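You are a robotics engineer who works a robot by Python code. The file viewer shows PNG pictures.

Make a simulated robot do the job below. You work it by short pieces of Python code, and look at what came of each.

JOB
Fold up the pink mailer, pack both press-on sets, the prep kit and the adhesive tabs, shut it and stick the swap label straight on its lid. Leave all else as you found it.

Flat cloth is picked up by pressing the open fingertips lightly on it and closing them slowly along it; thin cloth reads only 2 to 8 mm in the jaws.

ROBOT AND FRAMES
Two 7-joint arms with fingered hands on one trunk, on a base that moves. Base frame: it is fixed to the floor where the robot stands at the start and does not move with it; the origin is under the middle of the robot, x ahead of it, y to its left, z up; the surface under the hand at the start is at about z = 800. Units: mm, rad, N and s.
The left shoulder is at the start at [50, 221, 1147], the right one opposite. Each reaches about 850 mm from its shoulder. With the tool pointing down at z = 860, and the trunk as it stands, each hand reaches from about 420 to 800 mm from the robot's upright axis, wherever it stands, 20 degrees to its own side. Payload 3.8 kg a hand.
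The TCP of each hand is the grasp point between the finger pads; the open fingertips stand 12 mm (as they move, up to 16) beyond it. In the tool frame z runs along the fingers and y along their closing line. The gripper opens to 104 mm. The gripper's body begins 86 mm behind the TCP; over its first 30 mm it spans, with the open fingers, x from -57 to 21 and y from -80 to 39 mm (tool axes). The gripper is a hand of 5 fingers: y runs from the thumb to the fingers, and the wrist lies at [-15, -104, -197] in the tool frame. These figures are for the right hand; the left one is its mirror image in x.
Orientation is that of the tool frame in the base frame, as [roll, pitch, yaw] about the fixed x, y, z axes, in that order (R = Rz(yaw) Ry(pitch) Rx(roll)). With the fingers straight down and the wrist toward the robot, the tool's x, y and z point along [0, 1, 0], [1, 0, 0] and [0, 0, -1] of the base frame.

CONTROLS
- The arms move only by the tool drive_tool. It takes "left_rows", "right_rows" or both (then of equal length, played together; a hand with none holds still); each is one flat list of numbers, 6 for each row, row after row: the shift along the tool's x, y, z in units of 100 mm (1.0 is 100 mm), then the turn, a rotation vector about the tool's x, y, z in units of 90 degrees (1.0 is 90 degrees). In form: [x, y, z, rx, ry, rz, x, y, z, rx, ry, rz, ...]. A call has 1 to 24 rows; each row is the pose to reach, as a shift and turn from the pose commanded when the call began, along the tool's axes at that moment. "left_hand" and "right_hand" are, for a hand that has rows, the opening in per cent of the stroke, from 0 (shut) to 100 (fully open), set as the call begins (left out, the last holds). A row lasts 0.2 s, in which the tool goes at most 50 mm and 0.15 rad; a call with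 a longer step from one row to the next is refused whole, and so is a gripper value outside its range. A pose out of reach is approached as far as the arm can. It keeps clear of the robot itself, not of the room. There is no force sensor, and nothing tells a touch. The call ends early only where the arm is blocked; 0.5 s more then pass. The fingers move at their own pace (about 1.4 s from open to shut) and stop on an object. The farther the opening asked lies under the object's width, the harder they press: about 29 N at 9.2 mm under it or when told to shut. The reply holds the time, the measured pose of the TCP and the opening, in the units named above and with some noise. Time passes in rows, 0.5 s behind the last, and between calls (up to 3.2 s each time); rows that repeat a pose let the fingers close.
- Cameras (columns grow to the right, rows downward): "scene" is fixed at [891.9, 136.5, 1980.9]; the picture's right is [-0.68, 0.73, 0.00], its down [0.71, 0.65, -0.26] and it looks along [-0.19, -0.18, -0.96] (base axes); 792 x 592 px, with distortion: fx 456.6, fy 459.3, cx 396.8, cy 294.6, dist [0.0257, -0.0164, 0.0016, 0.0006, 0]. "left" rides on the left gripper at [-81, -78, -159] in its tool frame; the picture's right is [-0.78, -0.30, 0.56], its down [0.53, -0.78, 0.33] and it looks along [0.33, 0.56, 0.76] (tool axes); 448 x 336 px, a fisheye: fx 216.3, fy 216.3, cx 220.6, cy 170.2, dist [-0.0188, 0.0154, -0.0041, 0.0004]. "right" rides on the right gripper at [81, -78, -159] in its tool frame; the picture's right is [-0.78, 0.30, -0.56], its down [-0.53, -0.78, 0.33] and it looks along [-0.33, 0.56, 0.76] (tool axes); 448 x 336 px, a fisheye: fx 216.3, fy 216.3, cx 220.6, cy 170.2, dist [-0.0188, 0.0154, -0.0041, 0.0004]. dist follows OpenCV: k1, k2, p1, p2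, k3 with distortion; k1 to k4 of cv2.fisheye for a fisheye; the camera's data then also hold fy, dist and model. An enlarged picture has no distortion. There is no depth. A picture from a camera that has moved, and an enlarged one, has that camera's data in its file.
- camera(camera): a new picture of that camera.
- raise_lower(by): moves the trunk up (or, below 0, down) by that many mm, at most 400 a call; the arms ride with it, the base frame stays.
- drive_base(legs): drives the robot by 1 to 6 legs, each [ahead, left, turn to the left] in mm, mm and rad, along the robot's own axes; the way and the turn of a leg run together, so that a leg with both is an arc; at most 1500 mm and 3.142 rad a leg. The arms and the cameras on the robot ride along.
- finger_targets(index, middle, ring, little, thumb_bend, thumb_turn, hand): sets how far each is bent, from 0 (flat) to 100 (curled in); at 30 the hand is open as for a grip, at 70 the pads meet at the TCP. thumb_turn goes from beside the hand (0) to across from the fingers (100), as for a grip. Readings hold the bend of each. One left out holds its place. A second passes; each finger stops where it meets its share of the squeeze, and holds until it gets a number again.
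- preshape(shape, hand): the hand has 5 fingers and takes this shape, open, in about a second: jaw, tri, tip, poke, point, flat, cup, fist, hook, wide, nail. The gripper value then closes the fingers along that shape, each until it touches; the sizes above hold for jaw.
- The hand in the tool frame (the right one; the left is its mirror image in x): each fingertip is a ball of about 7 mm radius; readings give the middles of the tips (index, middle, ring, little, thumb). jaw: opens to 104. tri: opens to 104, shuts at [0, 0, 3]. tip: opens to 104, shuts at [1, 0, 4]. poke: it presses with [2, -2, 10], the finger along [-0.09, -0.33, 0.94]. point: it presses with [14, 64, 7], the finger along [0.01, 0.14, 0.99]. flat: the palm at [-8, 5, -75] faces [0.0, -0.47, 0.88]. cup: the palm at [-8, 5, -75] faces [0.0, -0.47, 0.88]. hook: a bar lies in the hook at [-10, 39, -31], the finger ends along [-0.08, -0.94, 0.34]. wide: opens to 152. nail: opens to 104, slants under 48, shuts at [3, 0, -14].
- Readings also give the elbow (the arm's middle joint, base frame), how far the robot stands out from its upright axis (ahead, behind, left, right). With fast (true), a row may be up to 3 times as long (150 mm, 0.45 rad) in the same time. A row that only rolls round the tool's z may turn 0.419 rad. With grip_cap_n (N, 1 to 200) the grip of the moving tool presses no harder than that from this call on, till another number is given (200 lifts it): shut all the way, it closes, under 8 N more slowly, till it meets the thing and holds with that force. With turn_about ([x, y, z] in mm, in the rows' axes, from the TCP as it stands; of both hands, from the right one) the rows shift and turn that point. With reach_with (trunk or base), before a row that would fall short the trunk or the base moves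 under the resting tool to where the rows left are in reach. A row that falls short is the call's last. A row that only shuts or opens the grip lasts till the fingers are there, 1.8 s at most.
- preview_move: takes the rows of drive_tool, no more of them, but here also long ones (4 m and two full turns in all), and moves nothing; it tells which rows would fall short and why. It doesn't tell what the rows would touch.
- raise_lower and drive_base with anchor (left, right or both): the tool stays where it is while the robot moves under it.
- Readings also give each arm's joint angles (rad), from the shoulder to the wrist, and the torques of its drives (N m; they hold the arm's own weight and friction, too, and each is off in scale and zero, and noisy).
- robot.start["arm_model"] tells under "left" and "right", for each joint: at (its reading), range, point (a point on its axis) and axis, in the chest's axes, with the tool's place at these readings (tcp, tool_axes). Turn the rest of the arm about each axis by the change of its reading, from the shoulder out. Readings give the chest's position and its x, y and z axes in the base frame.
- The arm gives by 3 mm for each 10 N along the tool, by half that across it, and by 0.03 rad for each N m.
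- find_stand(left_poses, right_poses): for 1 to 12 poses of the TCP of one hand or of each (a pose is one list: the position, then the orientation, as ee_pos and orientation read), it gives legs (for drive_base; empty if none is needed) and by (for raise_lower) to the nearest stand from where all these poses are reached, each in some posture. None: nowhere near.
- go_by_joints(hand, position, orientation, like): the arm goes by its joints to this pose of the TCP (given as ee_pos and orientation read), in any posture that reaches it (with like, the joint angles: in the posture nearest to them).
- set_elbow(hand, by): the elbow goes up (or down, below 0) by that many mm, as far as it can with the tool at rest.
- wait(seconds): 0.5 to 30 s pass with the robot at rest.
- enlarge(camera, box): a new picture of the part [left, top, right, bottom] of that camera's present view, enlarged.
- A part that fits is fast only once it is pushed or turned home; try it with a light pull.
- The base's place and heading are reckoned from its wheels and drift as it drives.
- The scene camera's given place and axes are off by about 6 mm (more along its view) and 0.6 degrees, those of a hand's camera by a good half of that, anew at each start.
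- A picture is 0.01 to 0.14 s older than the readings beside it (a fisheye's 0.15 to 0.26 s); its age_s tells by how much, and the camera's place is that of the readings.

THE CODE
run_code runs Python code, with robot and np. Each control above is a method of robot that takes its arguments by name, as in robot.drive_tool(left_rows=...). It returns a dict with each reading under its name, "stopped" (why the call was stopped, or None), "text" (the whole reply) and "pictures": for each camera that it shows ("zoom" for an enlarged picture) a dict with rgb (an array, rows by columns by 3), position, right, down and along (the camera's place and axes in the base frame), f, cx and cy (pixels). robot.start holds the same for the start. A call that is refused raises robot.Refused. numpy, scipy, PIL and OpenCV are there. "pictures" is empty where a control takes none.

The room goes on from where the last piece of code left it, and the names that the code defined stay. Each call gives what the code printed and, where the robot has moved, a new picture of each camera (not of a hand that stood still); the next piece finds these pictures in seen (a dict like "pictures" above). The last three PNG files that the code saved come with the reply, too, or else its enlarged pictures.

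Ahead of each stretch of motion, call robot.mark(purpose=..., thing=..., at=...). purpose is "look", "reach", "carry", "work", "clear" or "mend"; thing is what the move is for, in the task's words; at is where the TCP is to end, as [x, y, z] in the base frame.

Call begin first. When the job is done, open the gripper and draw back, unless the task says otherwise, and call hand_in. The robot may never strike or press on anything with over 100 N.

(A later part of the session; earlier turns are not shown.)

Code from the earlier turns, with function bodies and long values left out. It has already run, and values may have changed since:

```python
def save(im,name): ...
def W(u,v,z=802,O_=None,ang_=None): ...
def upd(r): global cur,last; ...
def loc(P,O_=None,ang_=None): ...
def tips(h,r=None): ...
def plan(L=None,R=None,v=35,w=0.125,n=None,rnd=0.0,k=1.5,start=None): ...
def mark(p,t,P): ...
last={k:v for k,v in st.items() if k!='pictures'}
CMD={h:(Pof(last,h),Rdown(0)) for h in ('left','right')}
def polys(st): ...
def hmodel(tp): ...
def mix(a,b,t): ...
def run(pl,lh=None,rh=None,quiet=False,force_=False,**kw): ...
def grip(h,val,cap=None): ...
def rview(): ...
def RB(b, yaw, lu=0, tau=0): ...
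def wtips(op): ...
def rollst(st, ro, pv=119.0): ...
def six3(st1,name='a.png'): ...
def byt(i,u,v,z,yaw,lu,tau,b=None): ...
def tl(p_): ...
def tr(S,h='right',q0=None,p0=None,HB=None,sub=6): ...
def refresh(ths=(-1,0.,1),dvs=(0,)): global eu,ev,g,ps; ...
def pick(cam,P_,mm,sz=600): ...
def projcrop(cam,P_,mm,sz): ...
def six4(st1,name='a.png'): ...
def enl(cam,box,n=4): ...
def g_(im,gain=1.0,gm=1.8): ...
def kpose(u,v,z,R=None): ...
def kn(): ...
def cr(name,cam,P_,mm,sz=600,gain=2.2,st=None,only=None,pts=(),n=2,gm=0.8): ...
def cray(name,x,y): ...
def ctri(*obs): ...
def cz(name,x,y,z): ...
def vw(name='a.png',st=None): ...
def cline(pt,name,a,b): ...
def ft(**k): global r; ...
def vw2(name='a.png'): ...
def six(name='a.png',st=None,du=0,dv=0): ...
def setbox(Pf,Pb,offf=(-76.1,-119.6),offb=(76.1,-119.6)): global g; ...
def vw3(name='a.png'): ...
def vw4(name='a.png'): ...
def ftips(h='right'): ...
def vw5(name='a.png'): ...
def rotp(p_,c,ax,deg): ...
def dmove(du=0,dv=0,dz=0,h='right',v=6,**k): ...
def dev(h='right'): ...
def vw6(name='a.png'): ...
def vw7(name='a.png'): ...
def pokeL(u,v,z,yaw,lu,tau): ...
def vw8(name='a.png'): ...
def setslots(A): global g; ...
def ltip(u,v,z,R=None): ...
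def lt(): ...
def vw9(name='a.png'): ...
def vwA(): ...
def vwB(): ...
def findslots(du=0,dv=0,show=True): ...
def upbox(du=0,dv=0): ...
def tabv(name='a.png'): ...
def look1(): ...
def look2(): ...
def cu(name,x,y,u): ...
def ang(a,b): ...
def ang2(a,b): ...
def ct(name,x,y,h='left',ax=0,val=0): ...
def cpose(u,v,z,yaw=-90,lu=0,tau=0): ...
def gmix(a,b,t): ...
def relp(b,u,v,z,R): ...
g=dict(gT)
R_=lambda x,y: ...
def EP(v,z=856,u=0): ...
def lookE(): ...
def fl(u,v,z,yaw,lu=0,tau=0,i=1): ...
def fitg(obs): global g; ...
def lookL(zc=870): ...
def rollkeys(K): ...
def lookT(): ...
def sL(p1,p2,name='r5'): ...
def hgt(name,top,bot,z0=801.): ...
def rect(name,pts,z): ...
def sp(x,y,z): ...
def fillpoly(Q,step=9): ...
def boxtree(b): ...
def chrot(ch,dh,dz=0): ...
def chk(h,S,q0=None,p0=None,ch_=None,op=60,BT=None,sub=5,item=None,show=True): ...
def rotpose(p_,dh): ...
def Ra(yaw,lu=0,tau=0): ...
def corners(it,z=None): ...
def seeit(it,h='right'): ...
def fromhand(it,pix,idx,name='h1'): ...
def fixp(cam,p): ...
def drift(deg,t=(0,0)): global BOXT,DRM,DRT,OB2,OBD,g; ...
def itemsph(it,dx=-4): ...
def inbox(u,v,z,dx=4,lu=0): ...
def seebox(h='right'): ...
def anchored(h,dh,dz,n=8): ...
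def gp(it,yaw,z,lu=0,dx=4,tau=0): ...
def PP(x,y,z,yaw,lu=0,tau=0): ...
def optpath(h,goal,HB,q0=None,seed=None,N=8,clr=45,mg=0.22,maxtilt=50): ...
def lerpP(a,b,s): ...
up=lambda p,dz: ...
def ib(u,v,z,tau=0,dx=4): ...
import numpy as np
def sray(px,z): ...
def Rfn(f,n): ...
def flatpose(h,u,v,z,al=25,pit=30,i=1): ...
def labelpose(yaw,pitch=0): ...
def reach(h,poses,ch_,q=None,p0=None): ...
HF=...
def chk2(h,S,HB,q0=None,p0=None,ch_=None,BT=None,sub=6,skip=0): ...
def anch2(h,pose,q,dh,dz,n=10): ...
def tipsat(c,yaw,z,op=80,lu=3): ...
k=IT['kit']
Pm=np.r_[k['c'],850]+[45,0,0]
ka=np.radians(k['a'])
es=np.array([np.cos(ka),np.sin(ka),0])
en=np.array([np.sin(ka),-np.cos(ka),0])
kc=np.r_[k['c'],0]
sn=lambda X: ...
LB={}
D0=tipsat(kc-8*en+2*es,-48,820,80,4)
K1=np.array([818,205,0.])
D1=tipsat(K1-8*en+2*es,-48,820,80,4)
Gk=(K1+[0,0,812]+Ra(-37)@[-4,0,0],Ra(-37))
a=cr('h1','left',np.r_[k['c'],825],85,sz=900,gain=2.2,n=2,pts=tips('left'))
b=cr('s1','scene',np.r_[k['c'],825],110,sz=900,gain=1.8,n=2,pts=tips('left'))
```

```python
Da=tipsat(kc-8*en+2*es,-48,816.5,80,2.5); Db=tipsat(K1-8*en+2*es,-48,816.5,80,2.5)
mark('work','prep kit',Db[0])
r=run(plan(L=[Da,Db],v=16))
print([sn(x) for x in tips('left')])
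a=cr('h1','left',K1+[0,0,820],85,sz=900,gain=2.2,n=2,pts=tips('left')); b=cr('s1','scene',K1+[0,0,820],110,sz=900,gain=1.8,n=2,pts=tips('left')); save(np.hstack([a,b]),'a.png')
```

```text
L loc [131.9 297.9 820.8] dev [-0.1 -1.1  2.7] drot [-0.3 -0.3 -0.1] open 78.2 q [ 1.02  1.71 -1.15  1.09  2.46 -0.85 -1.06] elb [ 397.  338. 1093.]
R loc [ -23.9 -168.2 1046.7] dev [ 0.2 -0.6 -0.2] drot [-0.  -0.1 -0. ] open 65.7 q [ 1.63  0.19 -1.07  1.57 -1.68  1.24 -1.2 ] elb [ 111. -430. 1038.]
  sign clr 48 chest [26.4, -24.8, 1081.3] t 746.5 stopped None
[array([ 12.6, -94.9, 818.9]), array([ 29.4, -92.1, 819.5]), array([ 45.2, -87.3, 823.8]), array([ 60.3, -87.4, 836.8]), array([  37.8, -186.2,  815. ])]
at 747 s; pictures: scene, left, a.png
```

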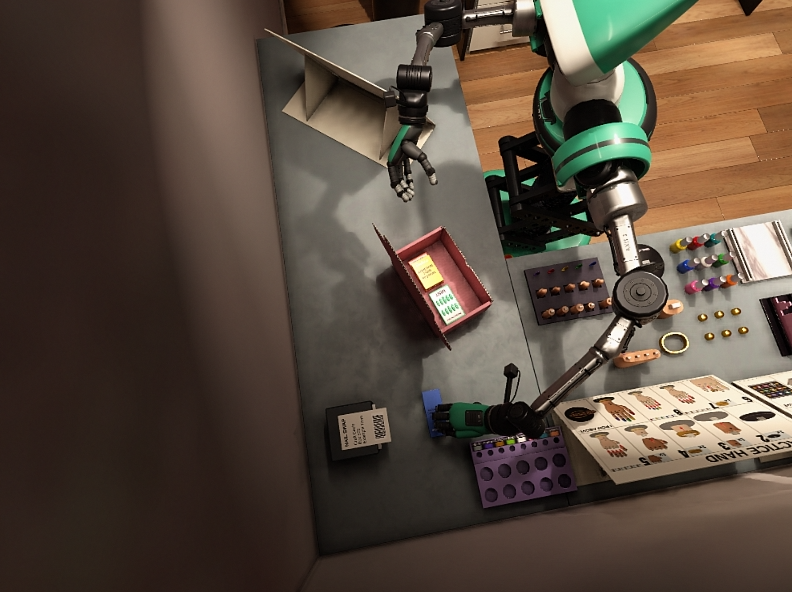

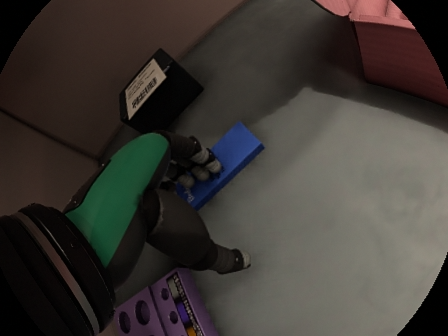

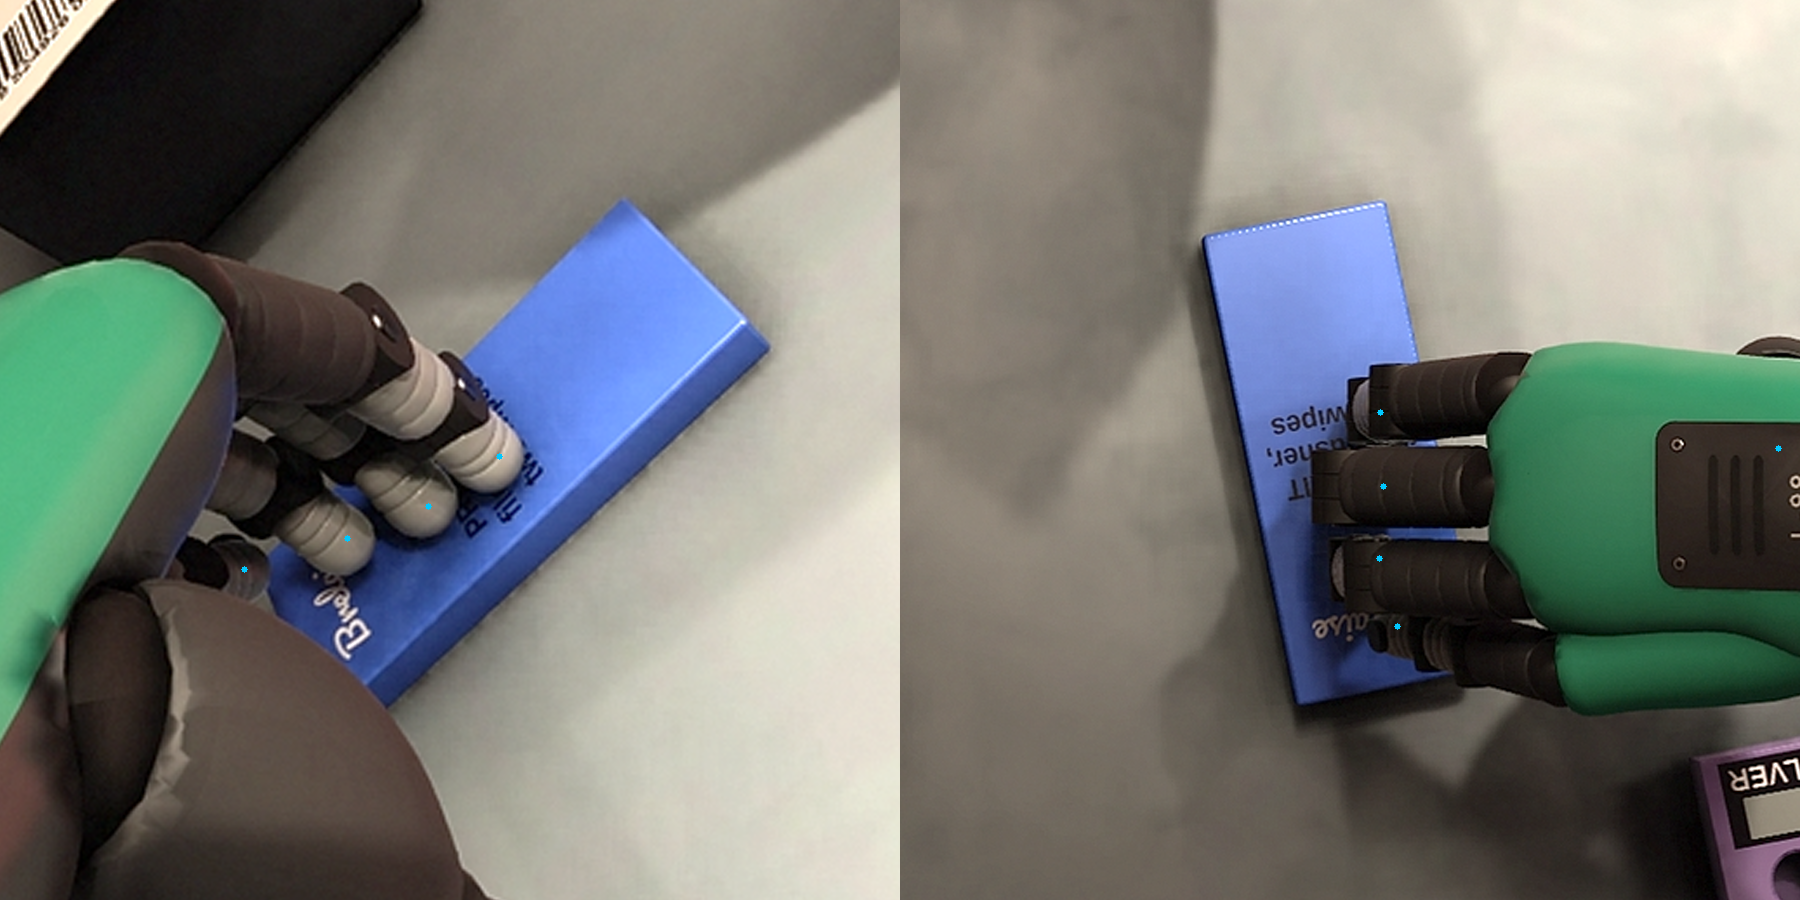

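```python
k2=fromhand(dict(k,c=K1[:2],z=814),[(1207-900,237),(1386-900,203),(1298-900,703)],[2,3,1],'s1')
print(corners(dict(k,c=K1[:2])).round())
k3=fromhand(dict(k,c=K1[:2],z=812.5),[(626,198),(748,321)],[2,3],'h1')
print(k2,k3)
def kitsph(dx=4): return np.array([[dx+x,y,6,7] for x in np.linspace(-48,48,9) for y in (-16,0,16)])
HK=np.vstack([hmodel(wtips(44)),kitsph(-4)])
yw=k2['a']-90
Gk=(np.r_[k2['c'],812]+Ra(yw)@[-4,0,0],Ra(yw))
for yr,u_,v_ in ((0,10,46),(-20,8,46),(-90,0,55),(-70,2,52)):
    Rk=RB(g,yr,0,0); pk=lambda z:(W(u_,v_,z)+Rk@[-4,0,0],Rk)
    print(yr)
    q=chk2('left',[up(Gk,15),Gk,up(Gk,50),(W(40,265,900),RB(g,-25+yr*0.4,0,0)),(W(-5,150,925),RB(g,-10+yr*0.8,0,0)),pk(900),pk(827)],HK)
```

```text
shift [ 0.8 -1. ] turn 0.1 res [0.2 0.2 0.3]
[[833. 262. 811.]
 [868. 236. 811.]
 [803. 148. 811.]
 [768. 174. 811.]]
shift [ 0.1 -1.5] turn 0.3 res [0. 0.]
{'c': array([818.83, 204.05]), 'L': np.float64(109.2), 'W': np.float64(44.1), 'a': np.float64(53.574569133014336), 'a2': np.float64(52.7), 'z': 814} {'c': array([818.1 , 203.48]), 'L': np.float64(109.2), 'W': np.float64(44.1), 'a': np.float64(53.785687590429845), 'a2': np.float64(52.7), 'z': 812.5}
0
left e0 m0.49 s99/113 b27/28 d59 | e0 m0.86 s155/165 b27/28 d59 | e0 m0.88 s157/167 b27/28 d58 | e0 m0.42 s134/139 b55/56 d83 | e0 m0.06 s159/161 b42/24 d200 | e0 m0.00 s284/247 b39/15 d241 | e0 m0.06 s285/286 b25/10 d250 [ 0.3   2.26 -0.57  2.34  0.87 -0.57  1.65] elb [ 367.  284. 1248.]
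-20
left e0 m0.49 s99/113 b27/28 d59 | e0 m0.86 s155/165 b27/28 d59 | e0 m0.88 s157/167 b27/28 d58 | e0 m0.46 s125/131 b57/56 d82 | e0 m0.20 s146/151 b38/23 d198 | e0 m0.03 s268/251 b37/15 d241 | e0 m0.01 s316/312 b26/8 d252 [ 0.4   2.25 -0.71  2.28  1.07 -0.29  1.09] elb [ 355.  300. 1242.]
-90
left e0 m0.49 s99/113 b27/28 d59 | e0 m0.86 s155/165 b27/28 d59 | e0 m0.88 s157/167 b27/28 d58 | e0 m0.40 s104/124 b59/46 d81 | e0 m0.41 s121/141 b31/19 d194 | e0 m0.44 s224/247 b43/20 d235 | e0 m0.54 s230/277 b31/8 d244 [ 1.07  1.79 -1.09  1.83  2.31 -1.06 -1.34] elb [ 378.  348. 1109.]
-70
left e0 m0.49 s99/113 b27/28 d59 | e0 m0.86 s155/165 b27/28 d59 | e0 m0.88 s157/167 b27/28 d58 | e0 m0.41 s107/122 b61/49 d81 | e0 m0.41 s124/139 b32/19 d197 | e0 m0.45 s224/241 b40/18 d235 | e0 m0.53 s243/277 b29/16 d259 [ 1.04  1.91 -1.11  1.97  2.25 -0.79 -1.  ] elb [ 357.  358. 1131.]
at 747 s; pictures: none, as the robot has not moved
```

```python
k2=dict(k2,c=(k2['c']+k3['c'])/2); yw=k2['a']-90
Gk=(np.r_[k2['c'],811.5]+Ra(yw)@[-3,0,0],Ra(yw))
mark('reach','prep kit',Gk[0])
r=run(plan(L=[up(CMD['left'],12),up(Gk,20)],v=20))
r=run(plan(L=[up(Gk,14),up(Gk,1)],v=10),lh=41)
print(tips('left').round(1))
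r=run(plan(L=[Gk],v=1),lh=17,grip_cap_n=14)
print(r['left_opening']); print(tips('left').round(1))
a=cr('h1','left',tips('left')[[1,4]].mean(0),70,sz=800,gain=2.2,n=2); b=cr('s1','scene',tips('left')[[1,4]].mean(0),80,sz=800,gain=1.8,n=2,pts=tips('left')); save(np.hstack([a,b]),'a.png')
```

```text
L loc [181.3 268.4 832.1] dev [1.4 0.2 0.6] drot [-0.2 -0.2 -0. ] open 78.4 q [ 1.02  1.57 -0.93  1.07  1.97 -0.87 -0.56] elb [ 418.  318. 1070.]
R loc [ -23.7 -167.8 1046.6] dev [ 0.4 -0.2 -0.3] drot [ 0.  -0.1  0. ] open 65.7 q [ 1.63  0.19 -1.07  1.57 -1.68  1.24 -1.2 ] elb [ 111. -430. 1038.]
  sign clr 48 chest [26.8, -24.6, 1081.3] t 748.1 stopped None
L loc [181.1 267.2 812.5] dev [ 1.2 -1.1  0. ] drot [-0.1 -0.1 -0.1] open 61.1 q [ 0.99  1.55 -0.96  1.06  2.   -0.82 -0.59] elb [ 419.  314. 1064.]
R loc [ -23.6 -168.  1046.5] dev [ 0.4 -0.4 -0.4] drot [ 0.  -0.2  0. ] open 65.7 q [ 1.63  0.19 -1.07  1.57 -1.68  1.24 -1.2 ] elb [ 111. -428. 1038.]
  sign clr 48 chest [26.8, -24.8, 1081.3] t 749.2 stopped None
[[844.5 172.9 808.8]
 [855.7 185.8 809.2]
 [864.4 198.5 813. ]
 [871.6 211.2 823.5]
 [786.9 222.5 809. ]]
L loc [180.3 268.9 813.3] dev [0.4 0.7 1.8] drot [-0.1 -0.3 -0.1] open 39.1 q [ 0.99  1.56 -0.96  1.06  2.01 -0.82 -0.59] elb [ 419.  313. 1064.]
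R loc [ -23.6 -168.  1046.5] dev [ 0.4 -0.4 -0.4] drot [ 0.  -0.2  0. ] open 65.7 q [ 1.63  0.19 -1.07  1.57 -1.68  1.24 -1.2 ] elb [ 111. -428. 1038.]
  sign clr 48 chest [26.7, -24.8, 1081.3] t 750.5 stopped None
39.1
[[835.6 181.  809.1]
 [845.3 194.7 809.5]
 [854.4 208.9 813. ]
 [862.  221.3 825.7]
 [794.7 216.7 810.2]]
at 750 s; pictures: scene, left, a.png
```

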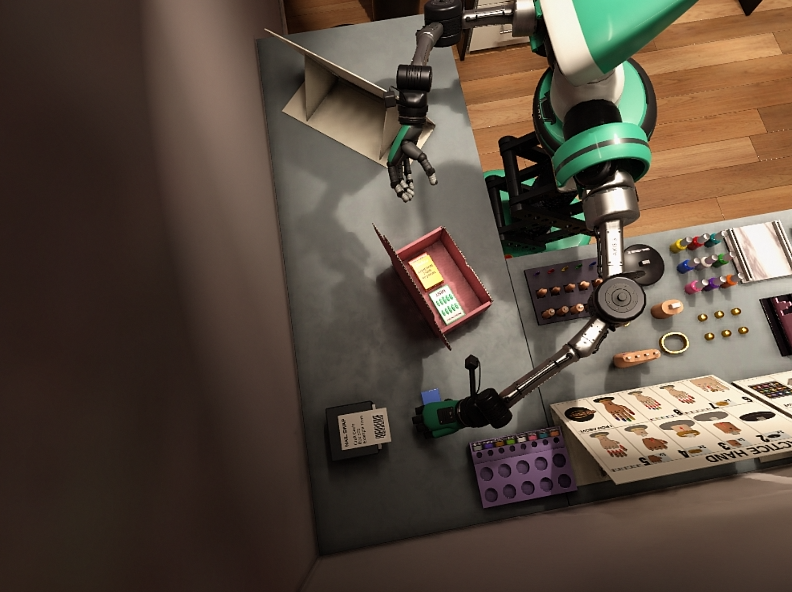

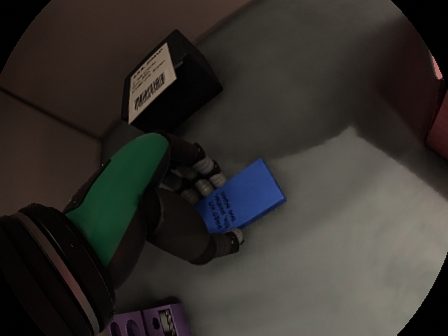

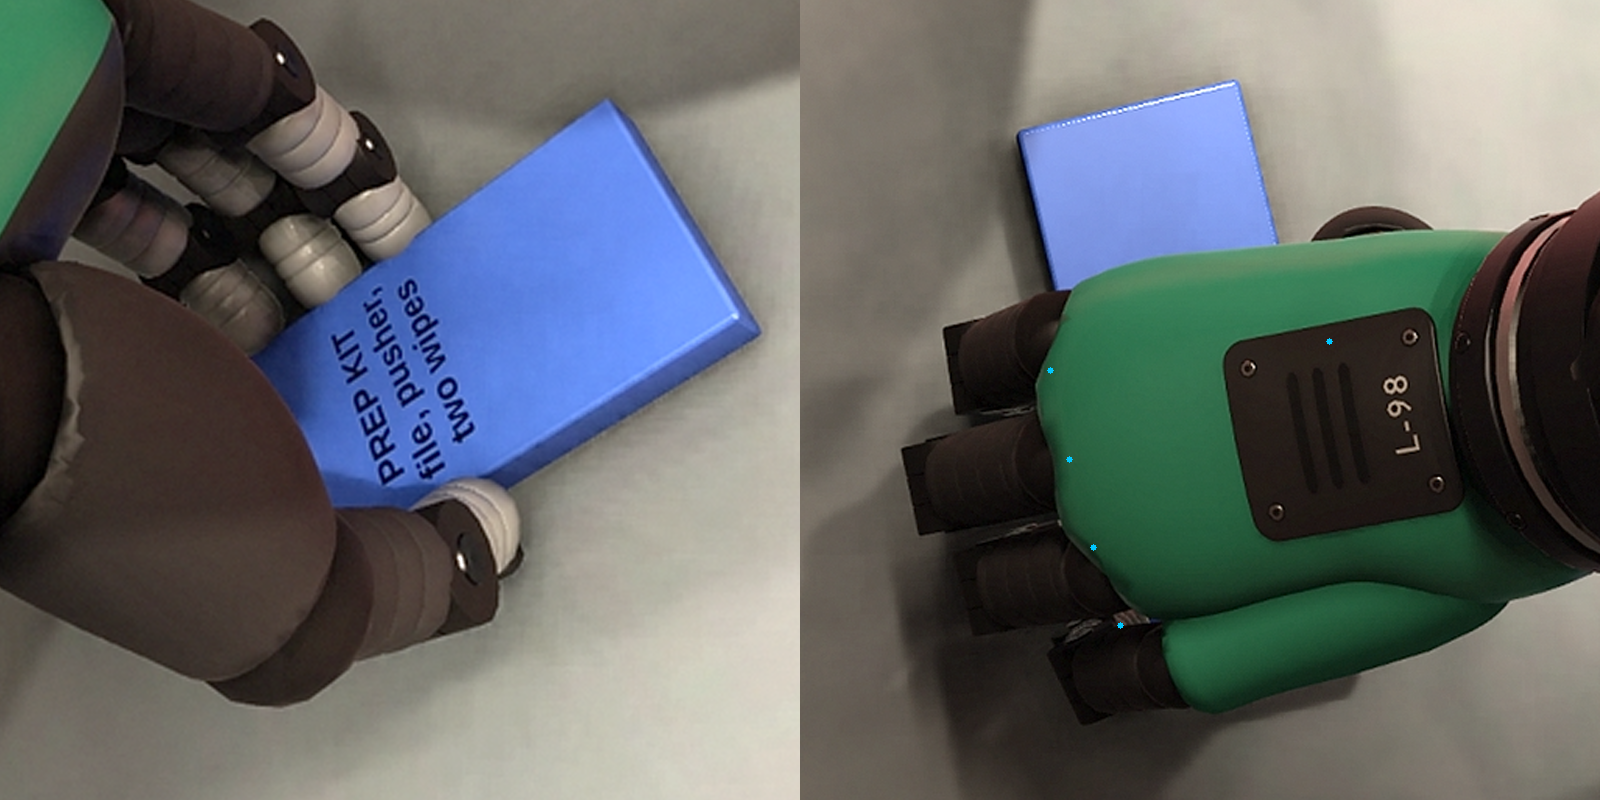

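```python
yr=-78; Rk=RB(g,yr,0,0); pk=lambda z:(W(2,55,z)+Rk@[-3,0,0],Rk)
S=[up(Gk,40),(W(40,270,895),RB(g,-52,0,0)),(W(-8,160,925),RB(g,-72,0,0)),pk(905),pk(855)]
q=chk2('left',S,HK)
mark('carry','prep kit',pk(827)[0])
r=run(plan(L=S,v=28)); print(r['left_opening'])
a=cr('h1','left',W(0,55,835),100,sz=900,gain=1.6,n=2); b=cr('s1','scene',W(0,20,850),140,sz=900,gain=1.7,n=2,pts=tips('left')); save(np.hstack([a,b]),'a.png')
```

```text
left e0 m0.87 s156/166 b27/28 d59 | e0 m0.38 s101/115 b59/53 d80 | e0 m0.38 s117/132 b36/23 d197 | e0 m0.42 s215/234 b39/23 d236 | e0 m0.54 s242/290 b33/13 d256 [ 1.05  1.89 -1.04  1.92  2.31 -0.96 -1.12] elb [ 360.  356. 1130.]
L loc [ -0.7  54.3 854.7] dev [ 0.2 -0.1 -0.3] drot [-0.1 -0.3 -0. ] open 38.0 q [ 1.16  1.88 -1.12  1.93  2.27 -0.97 -1.1 ] elb [ 360.  360. 1121.]
R loc [ -23.6 -168.  1046.5] dev [ 0.4 -0.4 -0.4] drot [-0.1 -0.1 -0. ] open 65.7 q [ 1.63  0.19 -1.07  1.57 -1.68  1.24 -1.2 ] elb [ 111. -428. 1038.]
  sign clr 49 chest [26.9, -24.9, 1081.0] t 754.6 stopped None
38.0
at 755 s; pictures: scene, left, a.png
```

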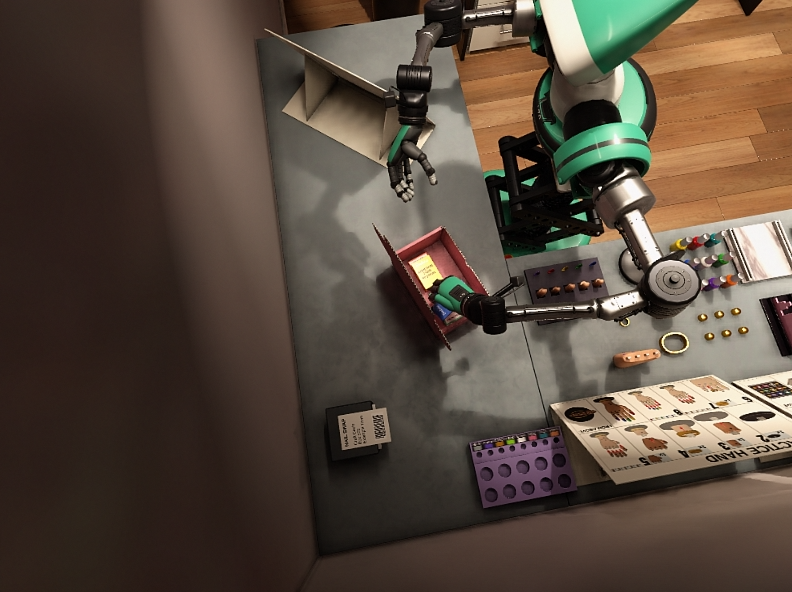

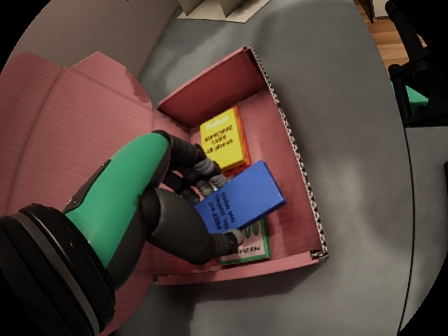

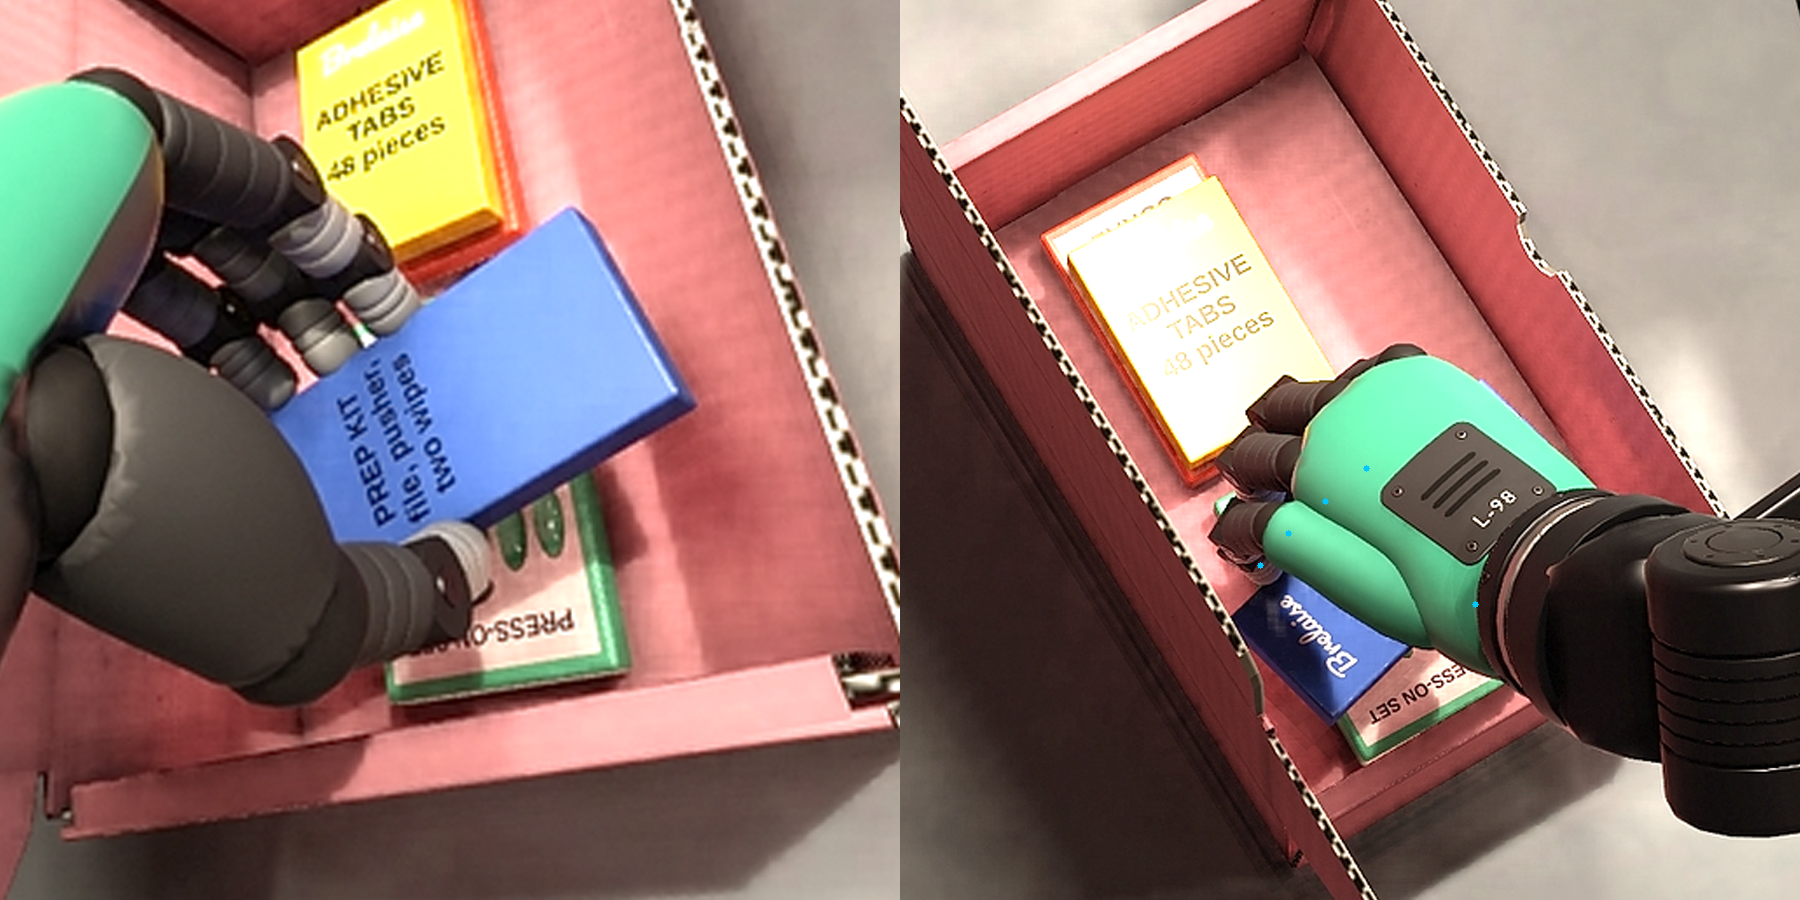

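```python
pk=lambda z:(W(5,55,z)+Rk@[-3,0,0],Rk)
r=run(plan(L=[pk(835),pk(827)],v=15))
Lf=flatpose('left',55,215,975,20,50)
mark('clear','prep kit',Lf[0])
grip('left',37)
S=[pk(880),(W(-10,75,945),Rk),(W(-25,140,1010),mix(pk(0),Lf,0.6)[1]),Lf]
q=chk2('left',S,hmodel(wtips(56)))
r=run(plan(L=S,v=32))
a=cr('h1','left',W(40,60,900),190,sz=900,gain=1.6,n=2,st=g,only=['dL','lid','T']); b=cr('s1','scene',W(0,0,850),150,sz=900,gain=1.7,n=2); save(np.hstack([a,b]),'a.png')
```

```text
L loc [  2.2  53.8 827.6] dev [ 0.2 -0.6  0.6] drot [-0.2 -0.4 -0. ] open 38.0 q [ 1.13  1.85 -1.16  1.9   2.26 -0.92 -1.14] elb [ 368.  357. 1114.]
R loc [ -23.7 -168.  1046.6] dev [ 0.3 -0.4 -0.3] drot [-0.  -0.2 -0. ] open 65.7 q [ 1.63  0.19 -1.07  1.57 -1.68  1.24 -1.2 ] elb [ 111. -428. 1038.]
  sign clr 49 chest [26.8, -24.9, 1081.0] t 755.9 stopped None
left opening 57.4 None
left e0 m0.59 s234/283 b26/9 d260 | e0 m0.53 s239/301 b37/18 d277 | e0 m0.12 s181/180 b43/36 d261 | e0 m0.00 s170/173 b76/53 d270 [ 1.05  2.37 -1.08  1.73  2.86 -1.13  0.69] elb [ 250.  368. 1214.]
L loc [ -10.   170.  1046.5] dev [0.7 0.5 0.5] drot [ 0.  -0.3 -0.1] open 56.7 q [ 1.4   2.26 -1.14  1.73  2.54 -1.23  0.92] elb [ 252.  398. 1148.]
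R loc [ -23.6 -167.9 1046.5] dev [ 0.5 -0.3 -0.4] drot [-0.  -0.1  0. ] open 65.7 q [ 1.63  0.18 -1.07  1.57 -1.68  1.24 -1.2 ] elb [ 111. -428. 1038.]
  sign clr 47 chest [29.5, -23.6, 1080.5] t 763.4 stopped None
at 763 s; pictures: scene, left, a.png
```

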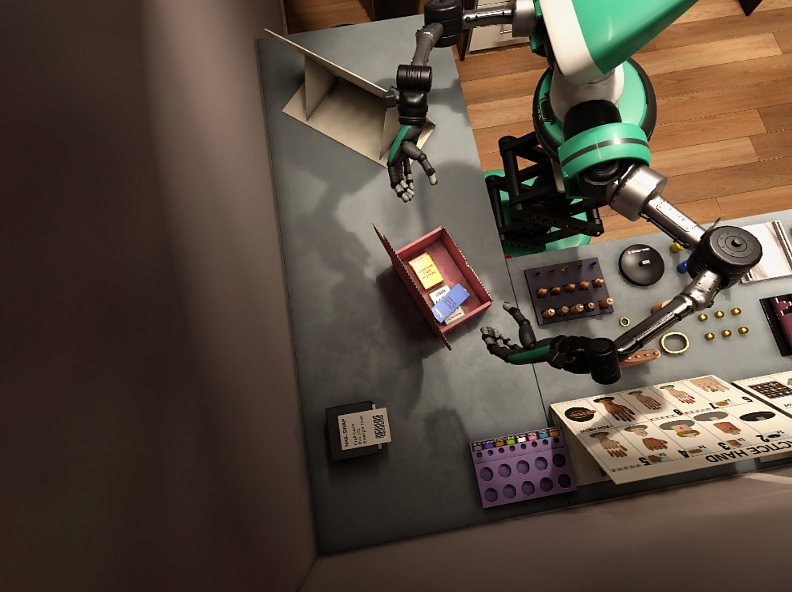

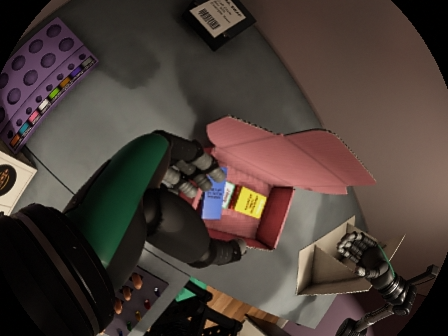

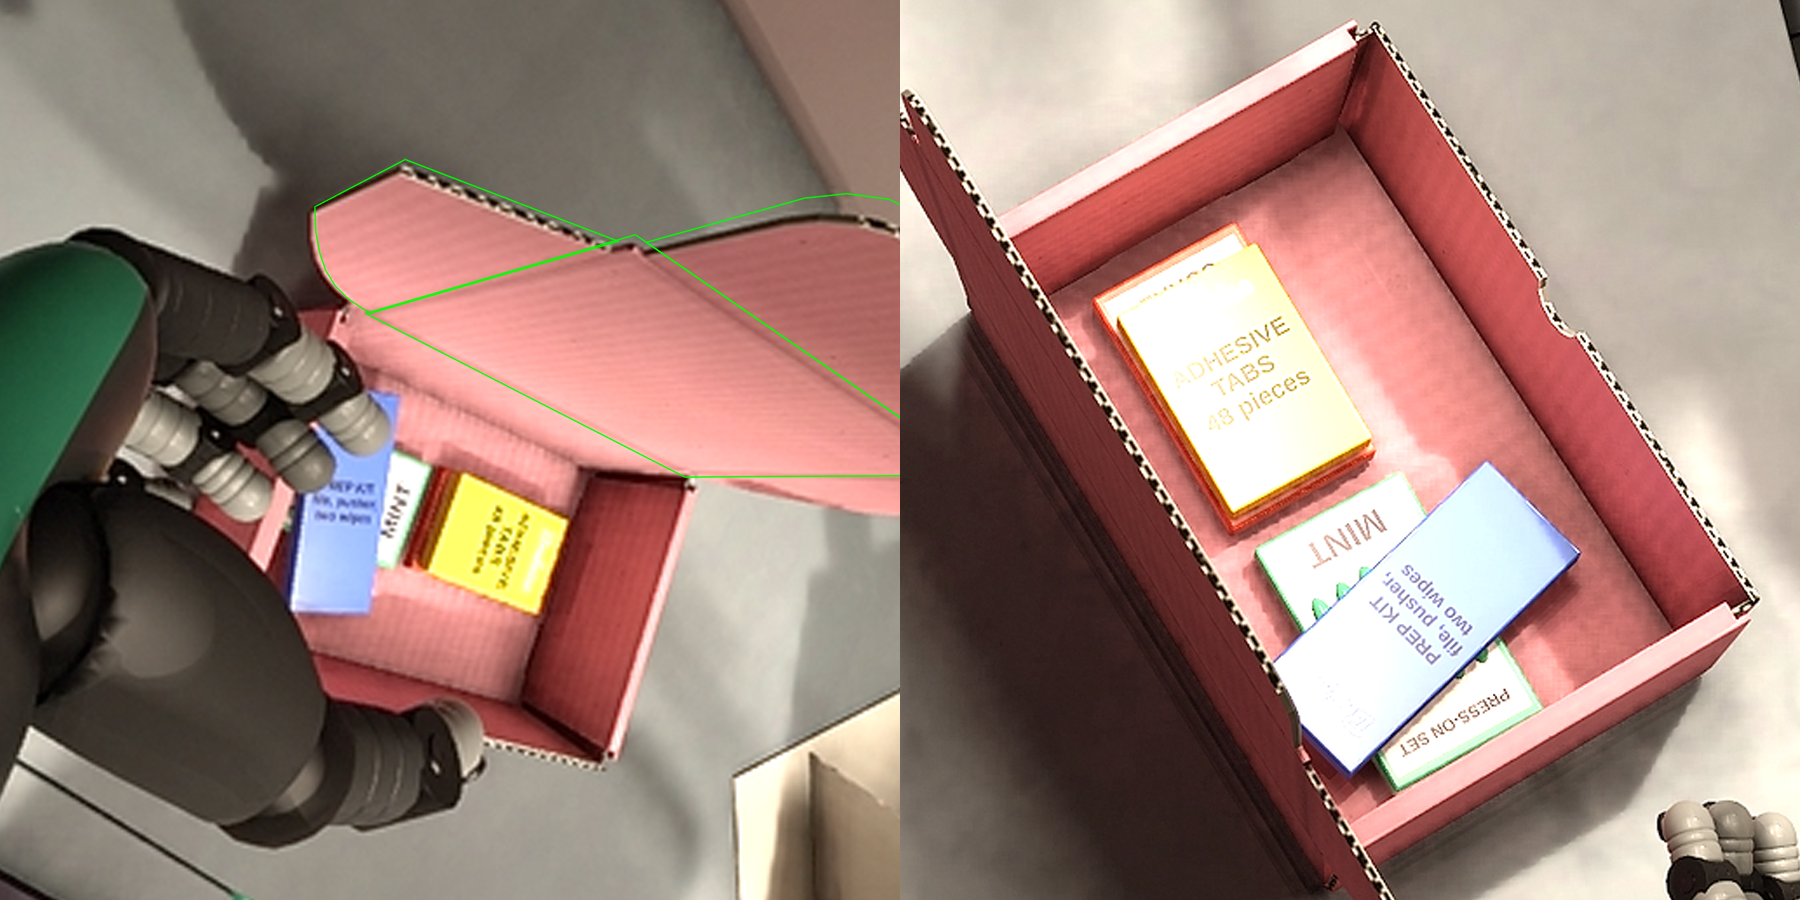

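```python
mark('reach','pink mailer',flatpose('left',105,178,965,20,50)[0])
r=upd(robot.preshape(shape='flat',hand='left')); r=upd(robot.preshape(shape='flat',hand='right'))
print(r['left_fingertips'],r['right_fingertips'],r['left_bend'],r['right_bend'])
print(loc(tips('left')).round(1)); print(loc(tips('right')).round(1))
r=upd(robot.wait(seconds=0.5))
PL=W(95,165,965); PR=W(95,-165,965)
a=cr('h1','left',PL,70,sz=620,gain=1.6,n=3,st=g,only=['dL']); b=cr('h2','right',PR,70,sz=620,gain=1.2,n=3,st=g,only=['dR'])
c=cr('s1','scene',PL,60,sz=620,gain=2.2,n=2,pts=[polys(g)['dL'][i] for i in (7,8)]); d=cr('s2','scene',PR,60,sz=620,gain=1.5,n=2,pts=[polys(g)['dR'][i] for i in (7,8)])
e=cr('s3','scene',tips('left')[:3].mean(0),60,sz=620,gain=1.6,n=2,pts=tips('left')); f=cr('s4','scene',tips('right')[:3].mean(0),60,sz=620,gain=1.4,n=2,pts=tips('right'))
save(np.vstack([np.hstack([a,c,e]),np.hstack([b,d,f])]),'a.png')
```

```text
[[-10.5, 94.1, -21.8], [11.1, 105.9, -19.6], [33.2, 96.1, -23.5], [55.2, 75.3, -35.4], [-39.5, 56.6, -46.7]] [[10.7, 94.0, -23.2], [-11.3, 101.9, -15.0], [-31.2, 93.1, -18.9], [-54.5, 72.2, -32.8], [46.3, 52.9, -45.9]] [1.0, 0.0, 0.0, 1.0, 71.0, 0.0] [2.0, 3.0, 4.0, 6.0, 34.0, 19.0]
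[[  62.3  209.9  998. ]
 [  55.   216.5  975.3]
 [  32.4  223.6  969.1]
 [   2.4  235.4  973.2]
 [  57.4  216.3 1051. ]]
[[  49.8 -210.   998.2]
 [  39.3 -210.   975.7]
 [  18.9 -216.7  970.2]
 [ -12.1 -230.6  974.3]
 [  47.2 -211.8 1057. ]]
at 766 s; pictures: scene, right, left, a.png
```

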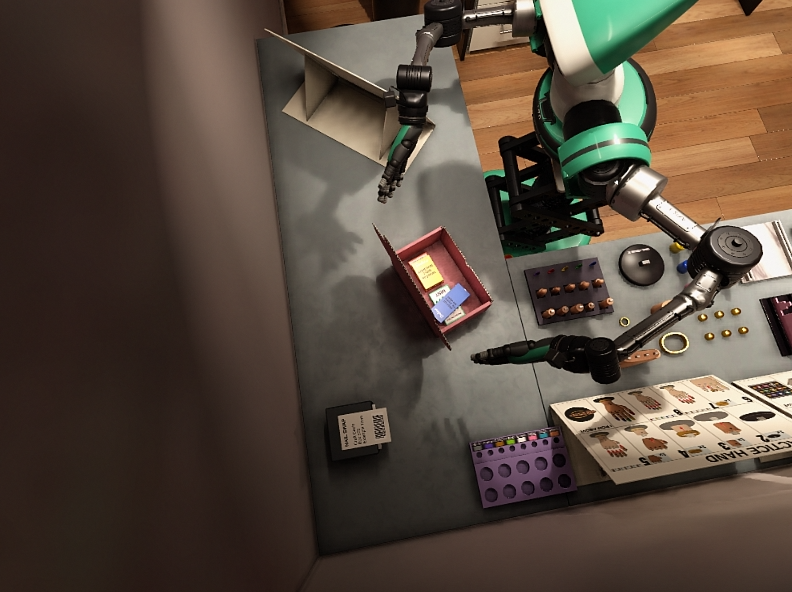

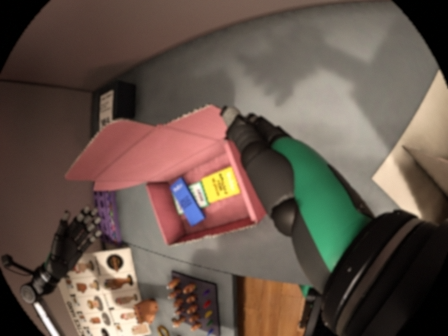

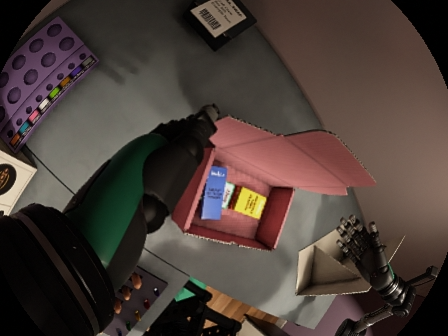

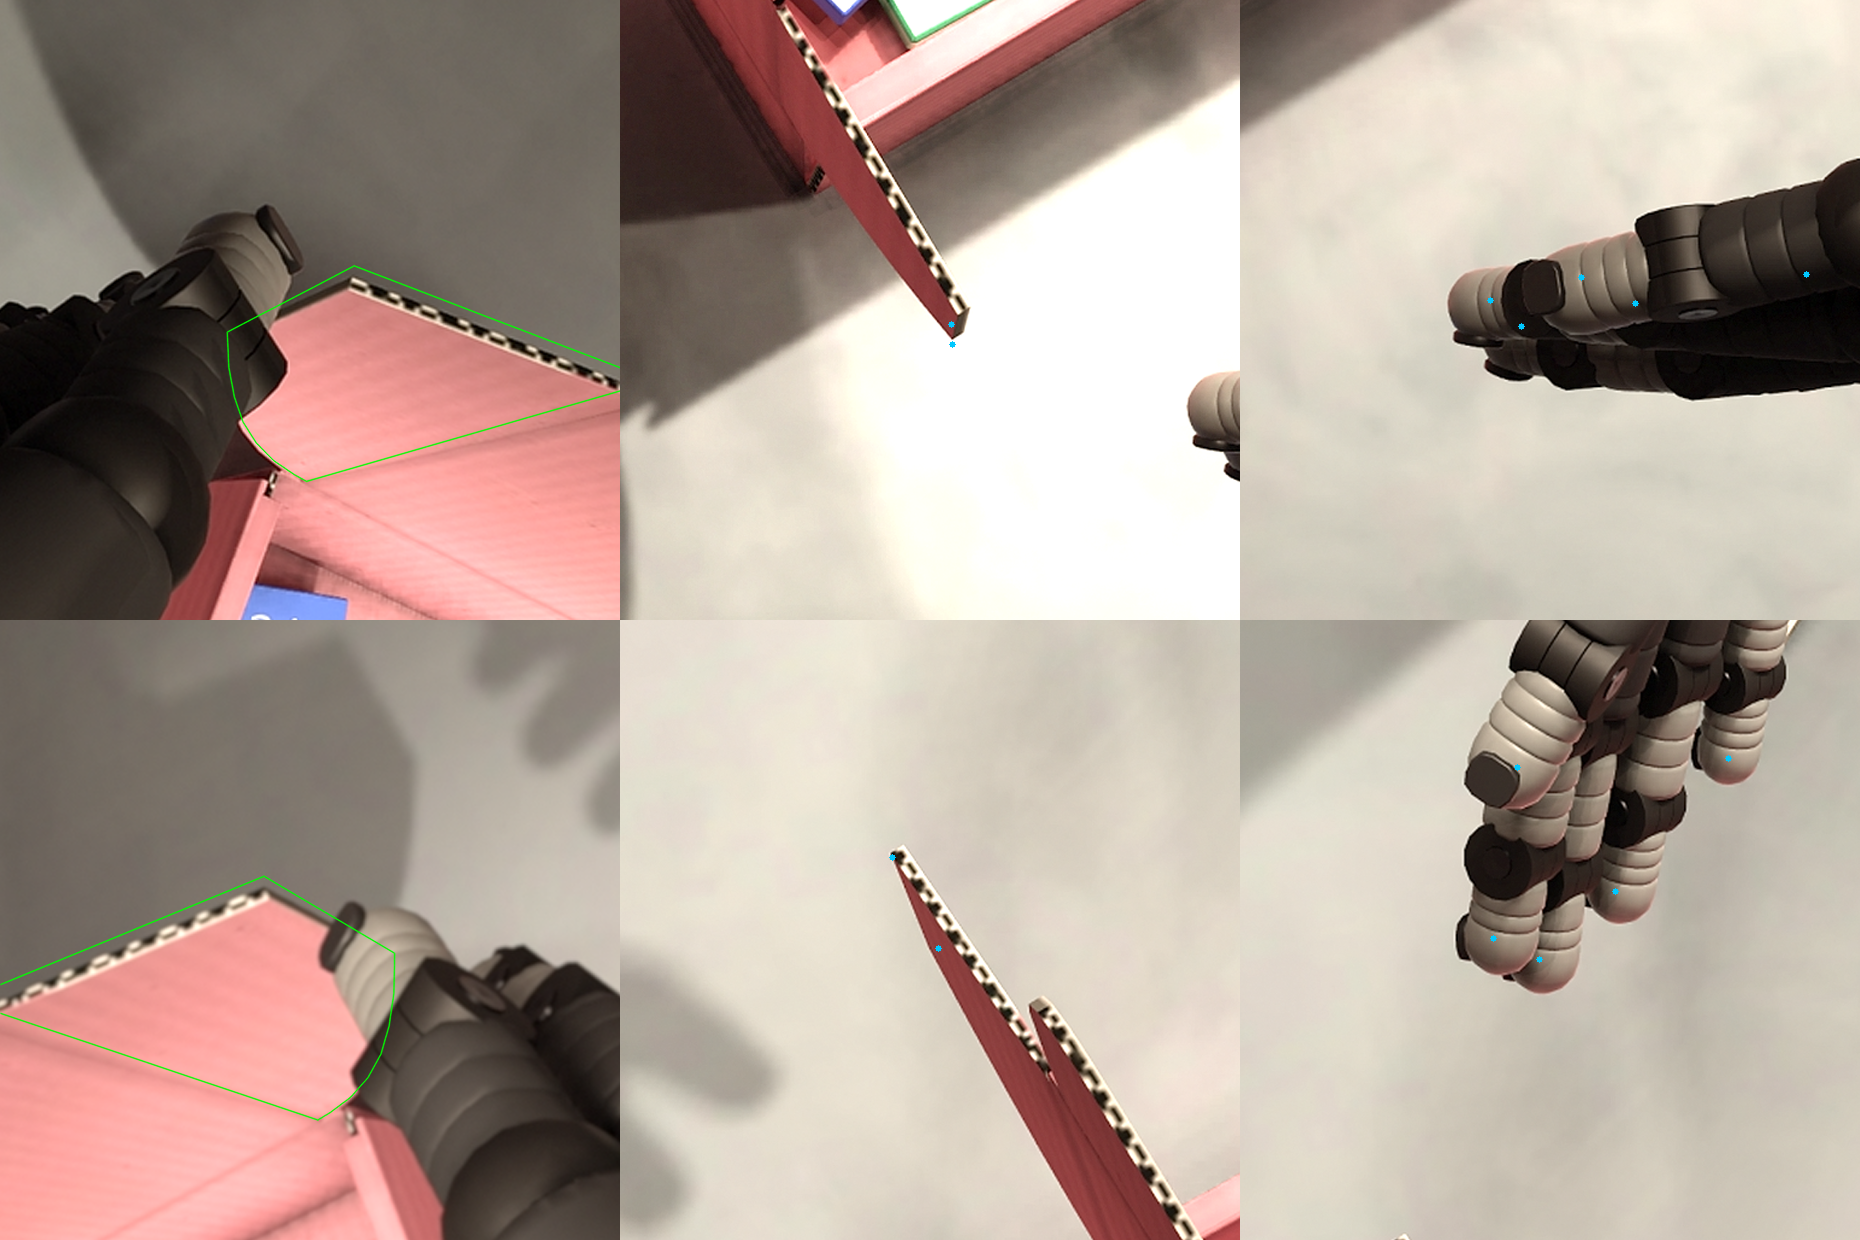

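```python
XL,e=ctri(('h1',351,284),('s1',963-620,310)); print(loc(XL).round(1),e)
XR,e=ctri(('h2',266,892-620),('s2',899-620,851-620)); print(loc(XR).round(1),e)
FT={h:np.array(last[h+'_fingertips'],float) for h in ('left','right')}; print(FT, last['left_bend'],last['right_bend'])
print(loc(tips('left')).round(1)); print(loc(tips('right')).round(1))
print(loc(cz('s1',956-620,337,939)).round(1))
```

```text
[ 94.1 170.  989.9] [0.1, 0.1]
[  95.9 -171.   990.5] [1.0, 1.0]
{'left': array([[-10.5,  94.1, -21.8],
       [ 11.1, 105.9, -19.6],
       [ 33.2,  96.1, -23.5],
       [ 55.2,  75.3, -35.4],
       [-39.5,  56.6, -46.7]]), 'right': array([[ 11.9,  97.4, -25.4],
       [-10.4, 106. , -19.2],
       [-32.6,  98.1, -24. ],
       [-55.3,  75.6, -35.7],
       [ 39.2,  56.3, -46.7]])} [1.0, 0.0, 0.0, 1.0, 71.0, 0.0] [0.0, 0.0, 0.0, 0.0, 32.0, 0.0]
[[  62.3  209.9  998. ]
 [  55.   216.5  975.3]
 [  32.4  223.6  969.1]
 [   2.4  235.4  973.2]
 [  57.4  216.3 1051. ]]
[[  52.9 -212.7  997.3]
 [  42.7 -214.9  974.9]
 [  21.3 -223.2  967.7]
 [ -10.5 -234.4  972.6]
 [  44.4 -215.3 1050.3]]
[ 89.  170.2 939. ]
at 766 s; pictures: none, as the robot has not moved
```

```python
HU,HZ,V0=81.5,876.,-0.5
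def flap(h,d,s,phi,th,off=0.):
    sg=1 if h=='left' else -1; p=np.radians(phi); t_=np.radians(th)
    a=np.array([-np.sin(t_),0,np.cos(t_)]); nin=np.array([-np.cos(t_),0,-np.sin(t_)]); o=np.array([0,sg,0.])
    dv=np.cos(p)*o+np.sin(p)*nin; no=np.sin(p)*o-np.cos(p)*nin
    return np.array([HU,V0+sg*107,HZ])+s*a+d*dv+off*no
TH0=-6.7
def poseA(h,phi,pre=0.,al=20,pit=50,du=0):
    sg=1 if h=='left' else -1; a=np.radians(al); p=np.radians(pit)
    E=flap(h,63.5,100,phi,TH0,1.5); n=np.array([-np.sin(a),-sg*np.cos(a),0]); hd=np.array([np.cos(a),-sg*np.sin(a),0]); f=np.cos(p)*hd+[0,0,-np.sin(p)]
    T=E-7.5*n+15.5*f+[du,-sg*pre,0]; return flatpose(h,*T,al,pit,1)
def poseB(h,phi,th=TH0,d=44,s=110.6,pre=2.5,al=20,pit=50):
    sg=1 if h=='left' else -1; T=flap(h,d,s,phi,th,8.8)+[0,-sg*pre,0]; return flatpose(h,*T,al,pit,0)
for h in ('left','right'):
    print(h,loc(poseA(h,70,2.5)[0]).round(1),loc(poseB(h,70)[0]).round(1))
    S=[poseA(h,0,-14),poseA(h,0,-2),poseA(h,35,2),poseA(h,70,2.5),poseB(h,100),poseB(h,100,20,41,110,2.5,25,56),poseB(h,100,50,41,110,2.5,30,62)]
    chk2(h,S,HF,skip=35)
mark('reach','pink mailer',poseA('left',0)[0])
r=run(plan(L=[poseA('left',0,-16),poseA('left',0,-2)],R=[poseA('right',0,-16),poseA('right',0,-2)],v=20))
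def seefl(th=TH0,phi=0,mm=70):
    PL=W(*flap('left',45,100,phi,th)); PR=W(*flap('right',45,100,phi,th))
    a=cr('h1','left',PL,mm+20,sz=620,gain=1.6,n=2); b=cr('h2','right',PR,mm+20,sz=620,gain=1.2,n=2)
    c=cr('s1','scene',PL,mm,sz=620,gain=1.9,n=2,pts=tips('left')[:3]); d=cr('s2','scene',PR,mm,sz=620,gain=1.4,n=2,pts=tips('right')[:3])
    e=cr('s3','scene',W(20,0,920),210,sz=620,gain=1.6,n=2,pts=[W(u_,v_,878) for u_ in (-74.5,74.5) for v_ in (-119.5,119.5)]); f=cr('h3','left',W(30,-40,930),200,sz=620,gain=1.5,n=2)
    save(np.vstack([np.hstack([a,c,e]),np.hstack([b,d,f])]),'a.png')
seefl()
```

```text
left [ -19.4   85.3 1041.3] [ -19.4   83.4 1038.7]
left e0 m0.33 s173/187 b62/78 d187 | e0 m0.38 s185/196 b56/71 d187 | e0 m0.34 s197/208 b59/73 d194 | e0 m0.26 s217/231 b81/92 d229 | e0 m0.25 s247/261 b97/105 d256 | e0 m0.18 s260/275 b104/111 d272 | e0 m0.17 s245/260 b87/99 d300 [ 1.36  2.4  -1.2   2.18  2.48 -1.16  1.02] elb [ 218.  395. 1166.]
right [ -19.4  -86.3 1041.3] [ -19.4  -84.4 1038.7]
right e0 m0.38 s18/46 b63/79 d405 | e0 m0.36 s15/63 b57/72 d395 | e0 m0.37 s17/63 b60/75 d396 | e0 m0.39 s28/66 b83/93 d395 | e0 m0.34 s34/86 b98/106 d382 | e0 m0.35 s37/93 b105/111 d386 | e0 m0.40 s31/77 b86/100 d410 [ 1.59  0.02 -1.21  1.61 -1.65  1.3  -1.11] elb [ 144. -388. 1020.]
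L loc [  41.4  129.6 1034.7] dev [ 0.6 -0.5  0.5] drot [-0.  -0.1 -0.1] open 0.0 q [ 1.32  2.1  -1.06  1.7   2.48 -1.13  1.02] elb [ 299.  384. 1143.]
R loc [  39.6 -131.6 1033. ] dev [-1.2 -0.4 -1.2] drot [ 0.   0.  -0.1] open 0.0 q [ 1.72 -0.03 -1.15  1.19 -1.62  1.15 -1.36] elb [ 153. -384. 1060.]
  sign clr 16 chest [29.5, -23.8, 1080.4] t 767.3 stopped None
at 767 s; pictures: scene, right, left, a.png
```

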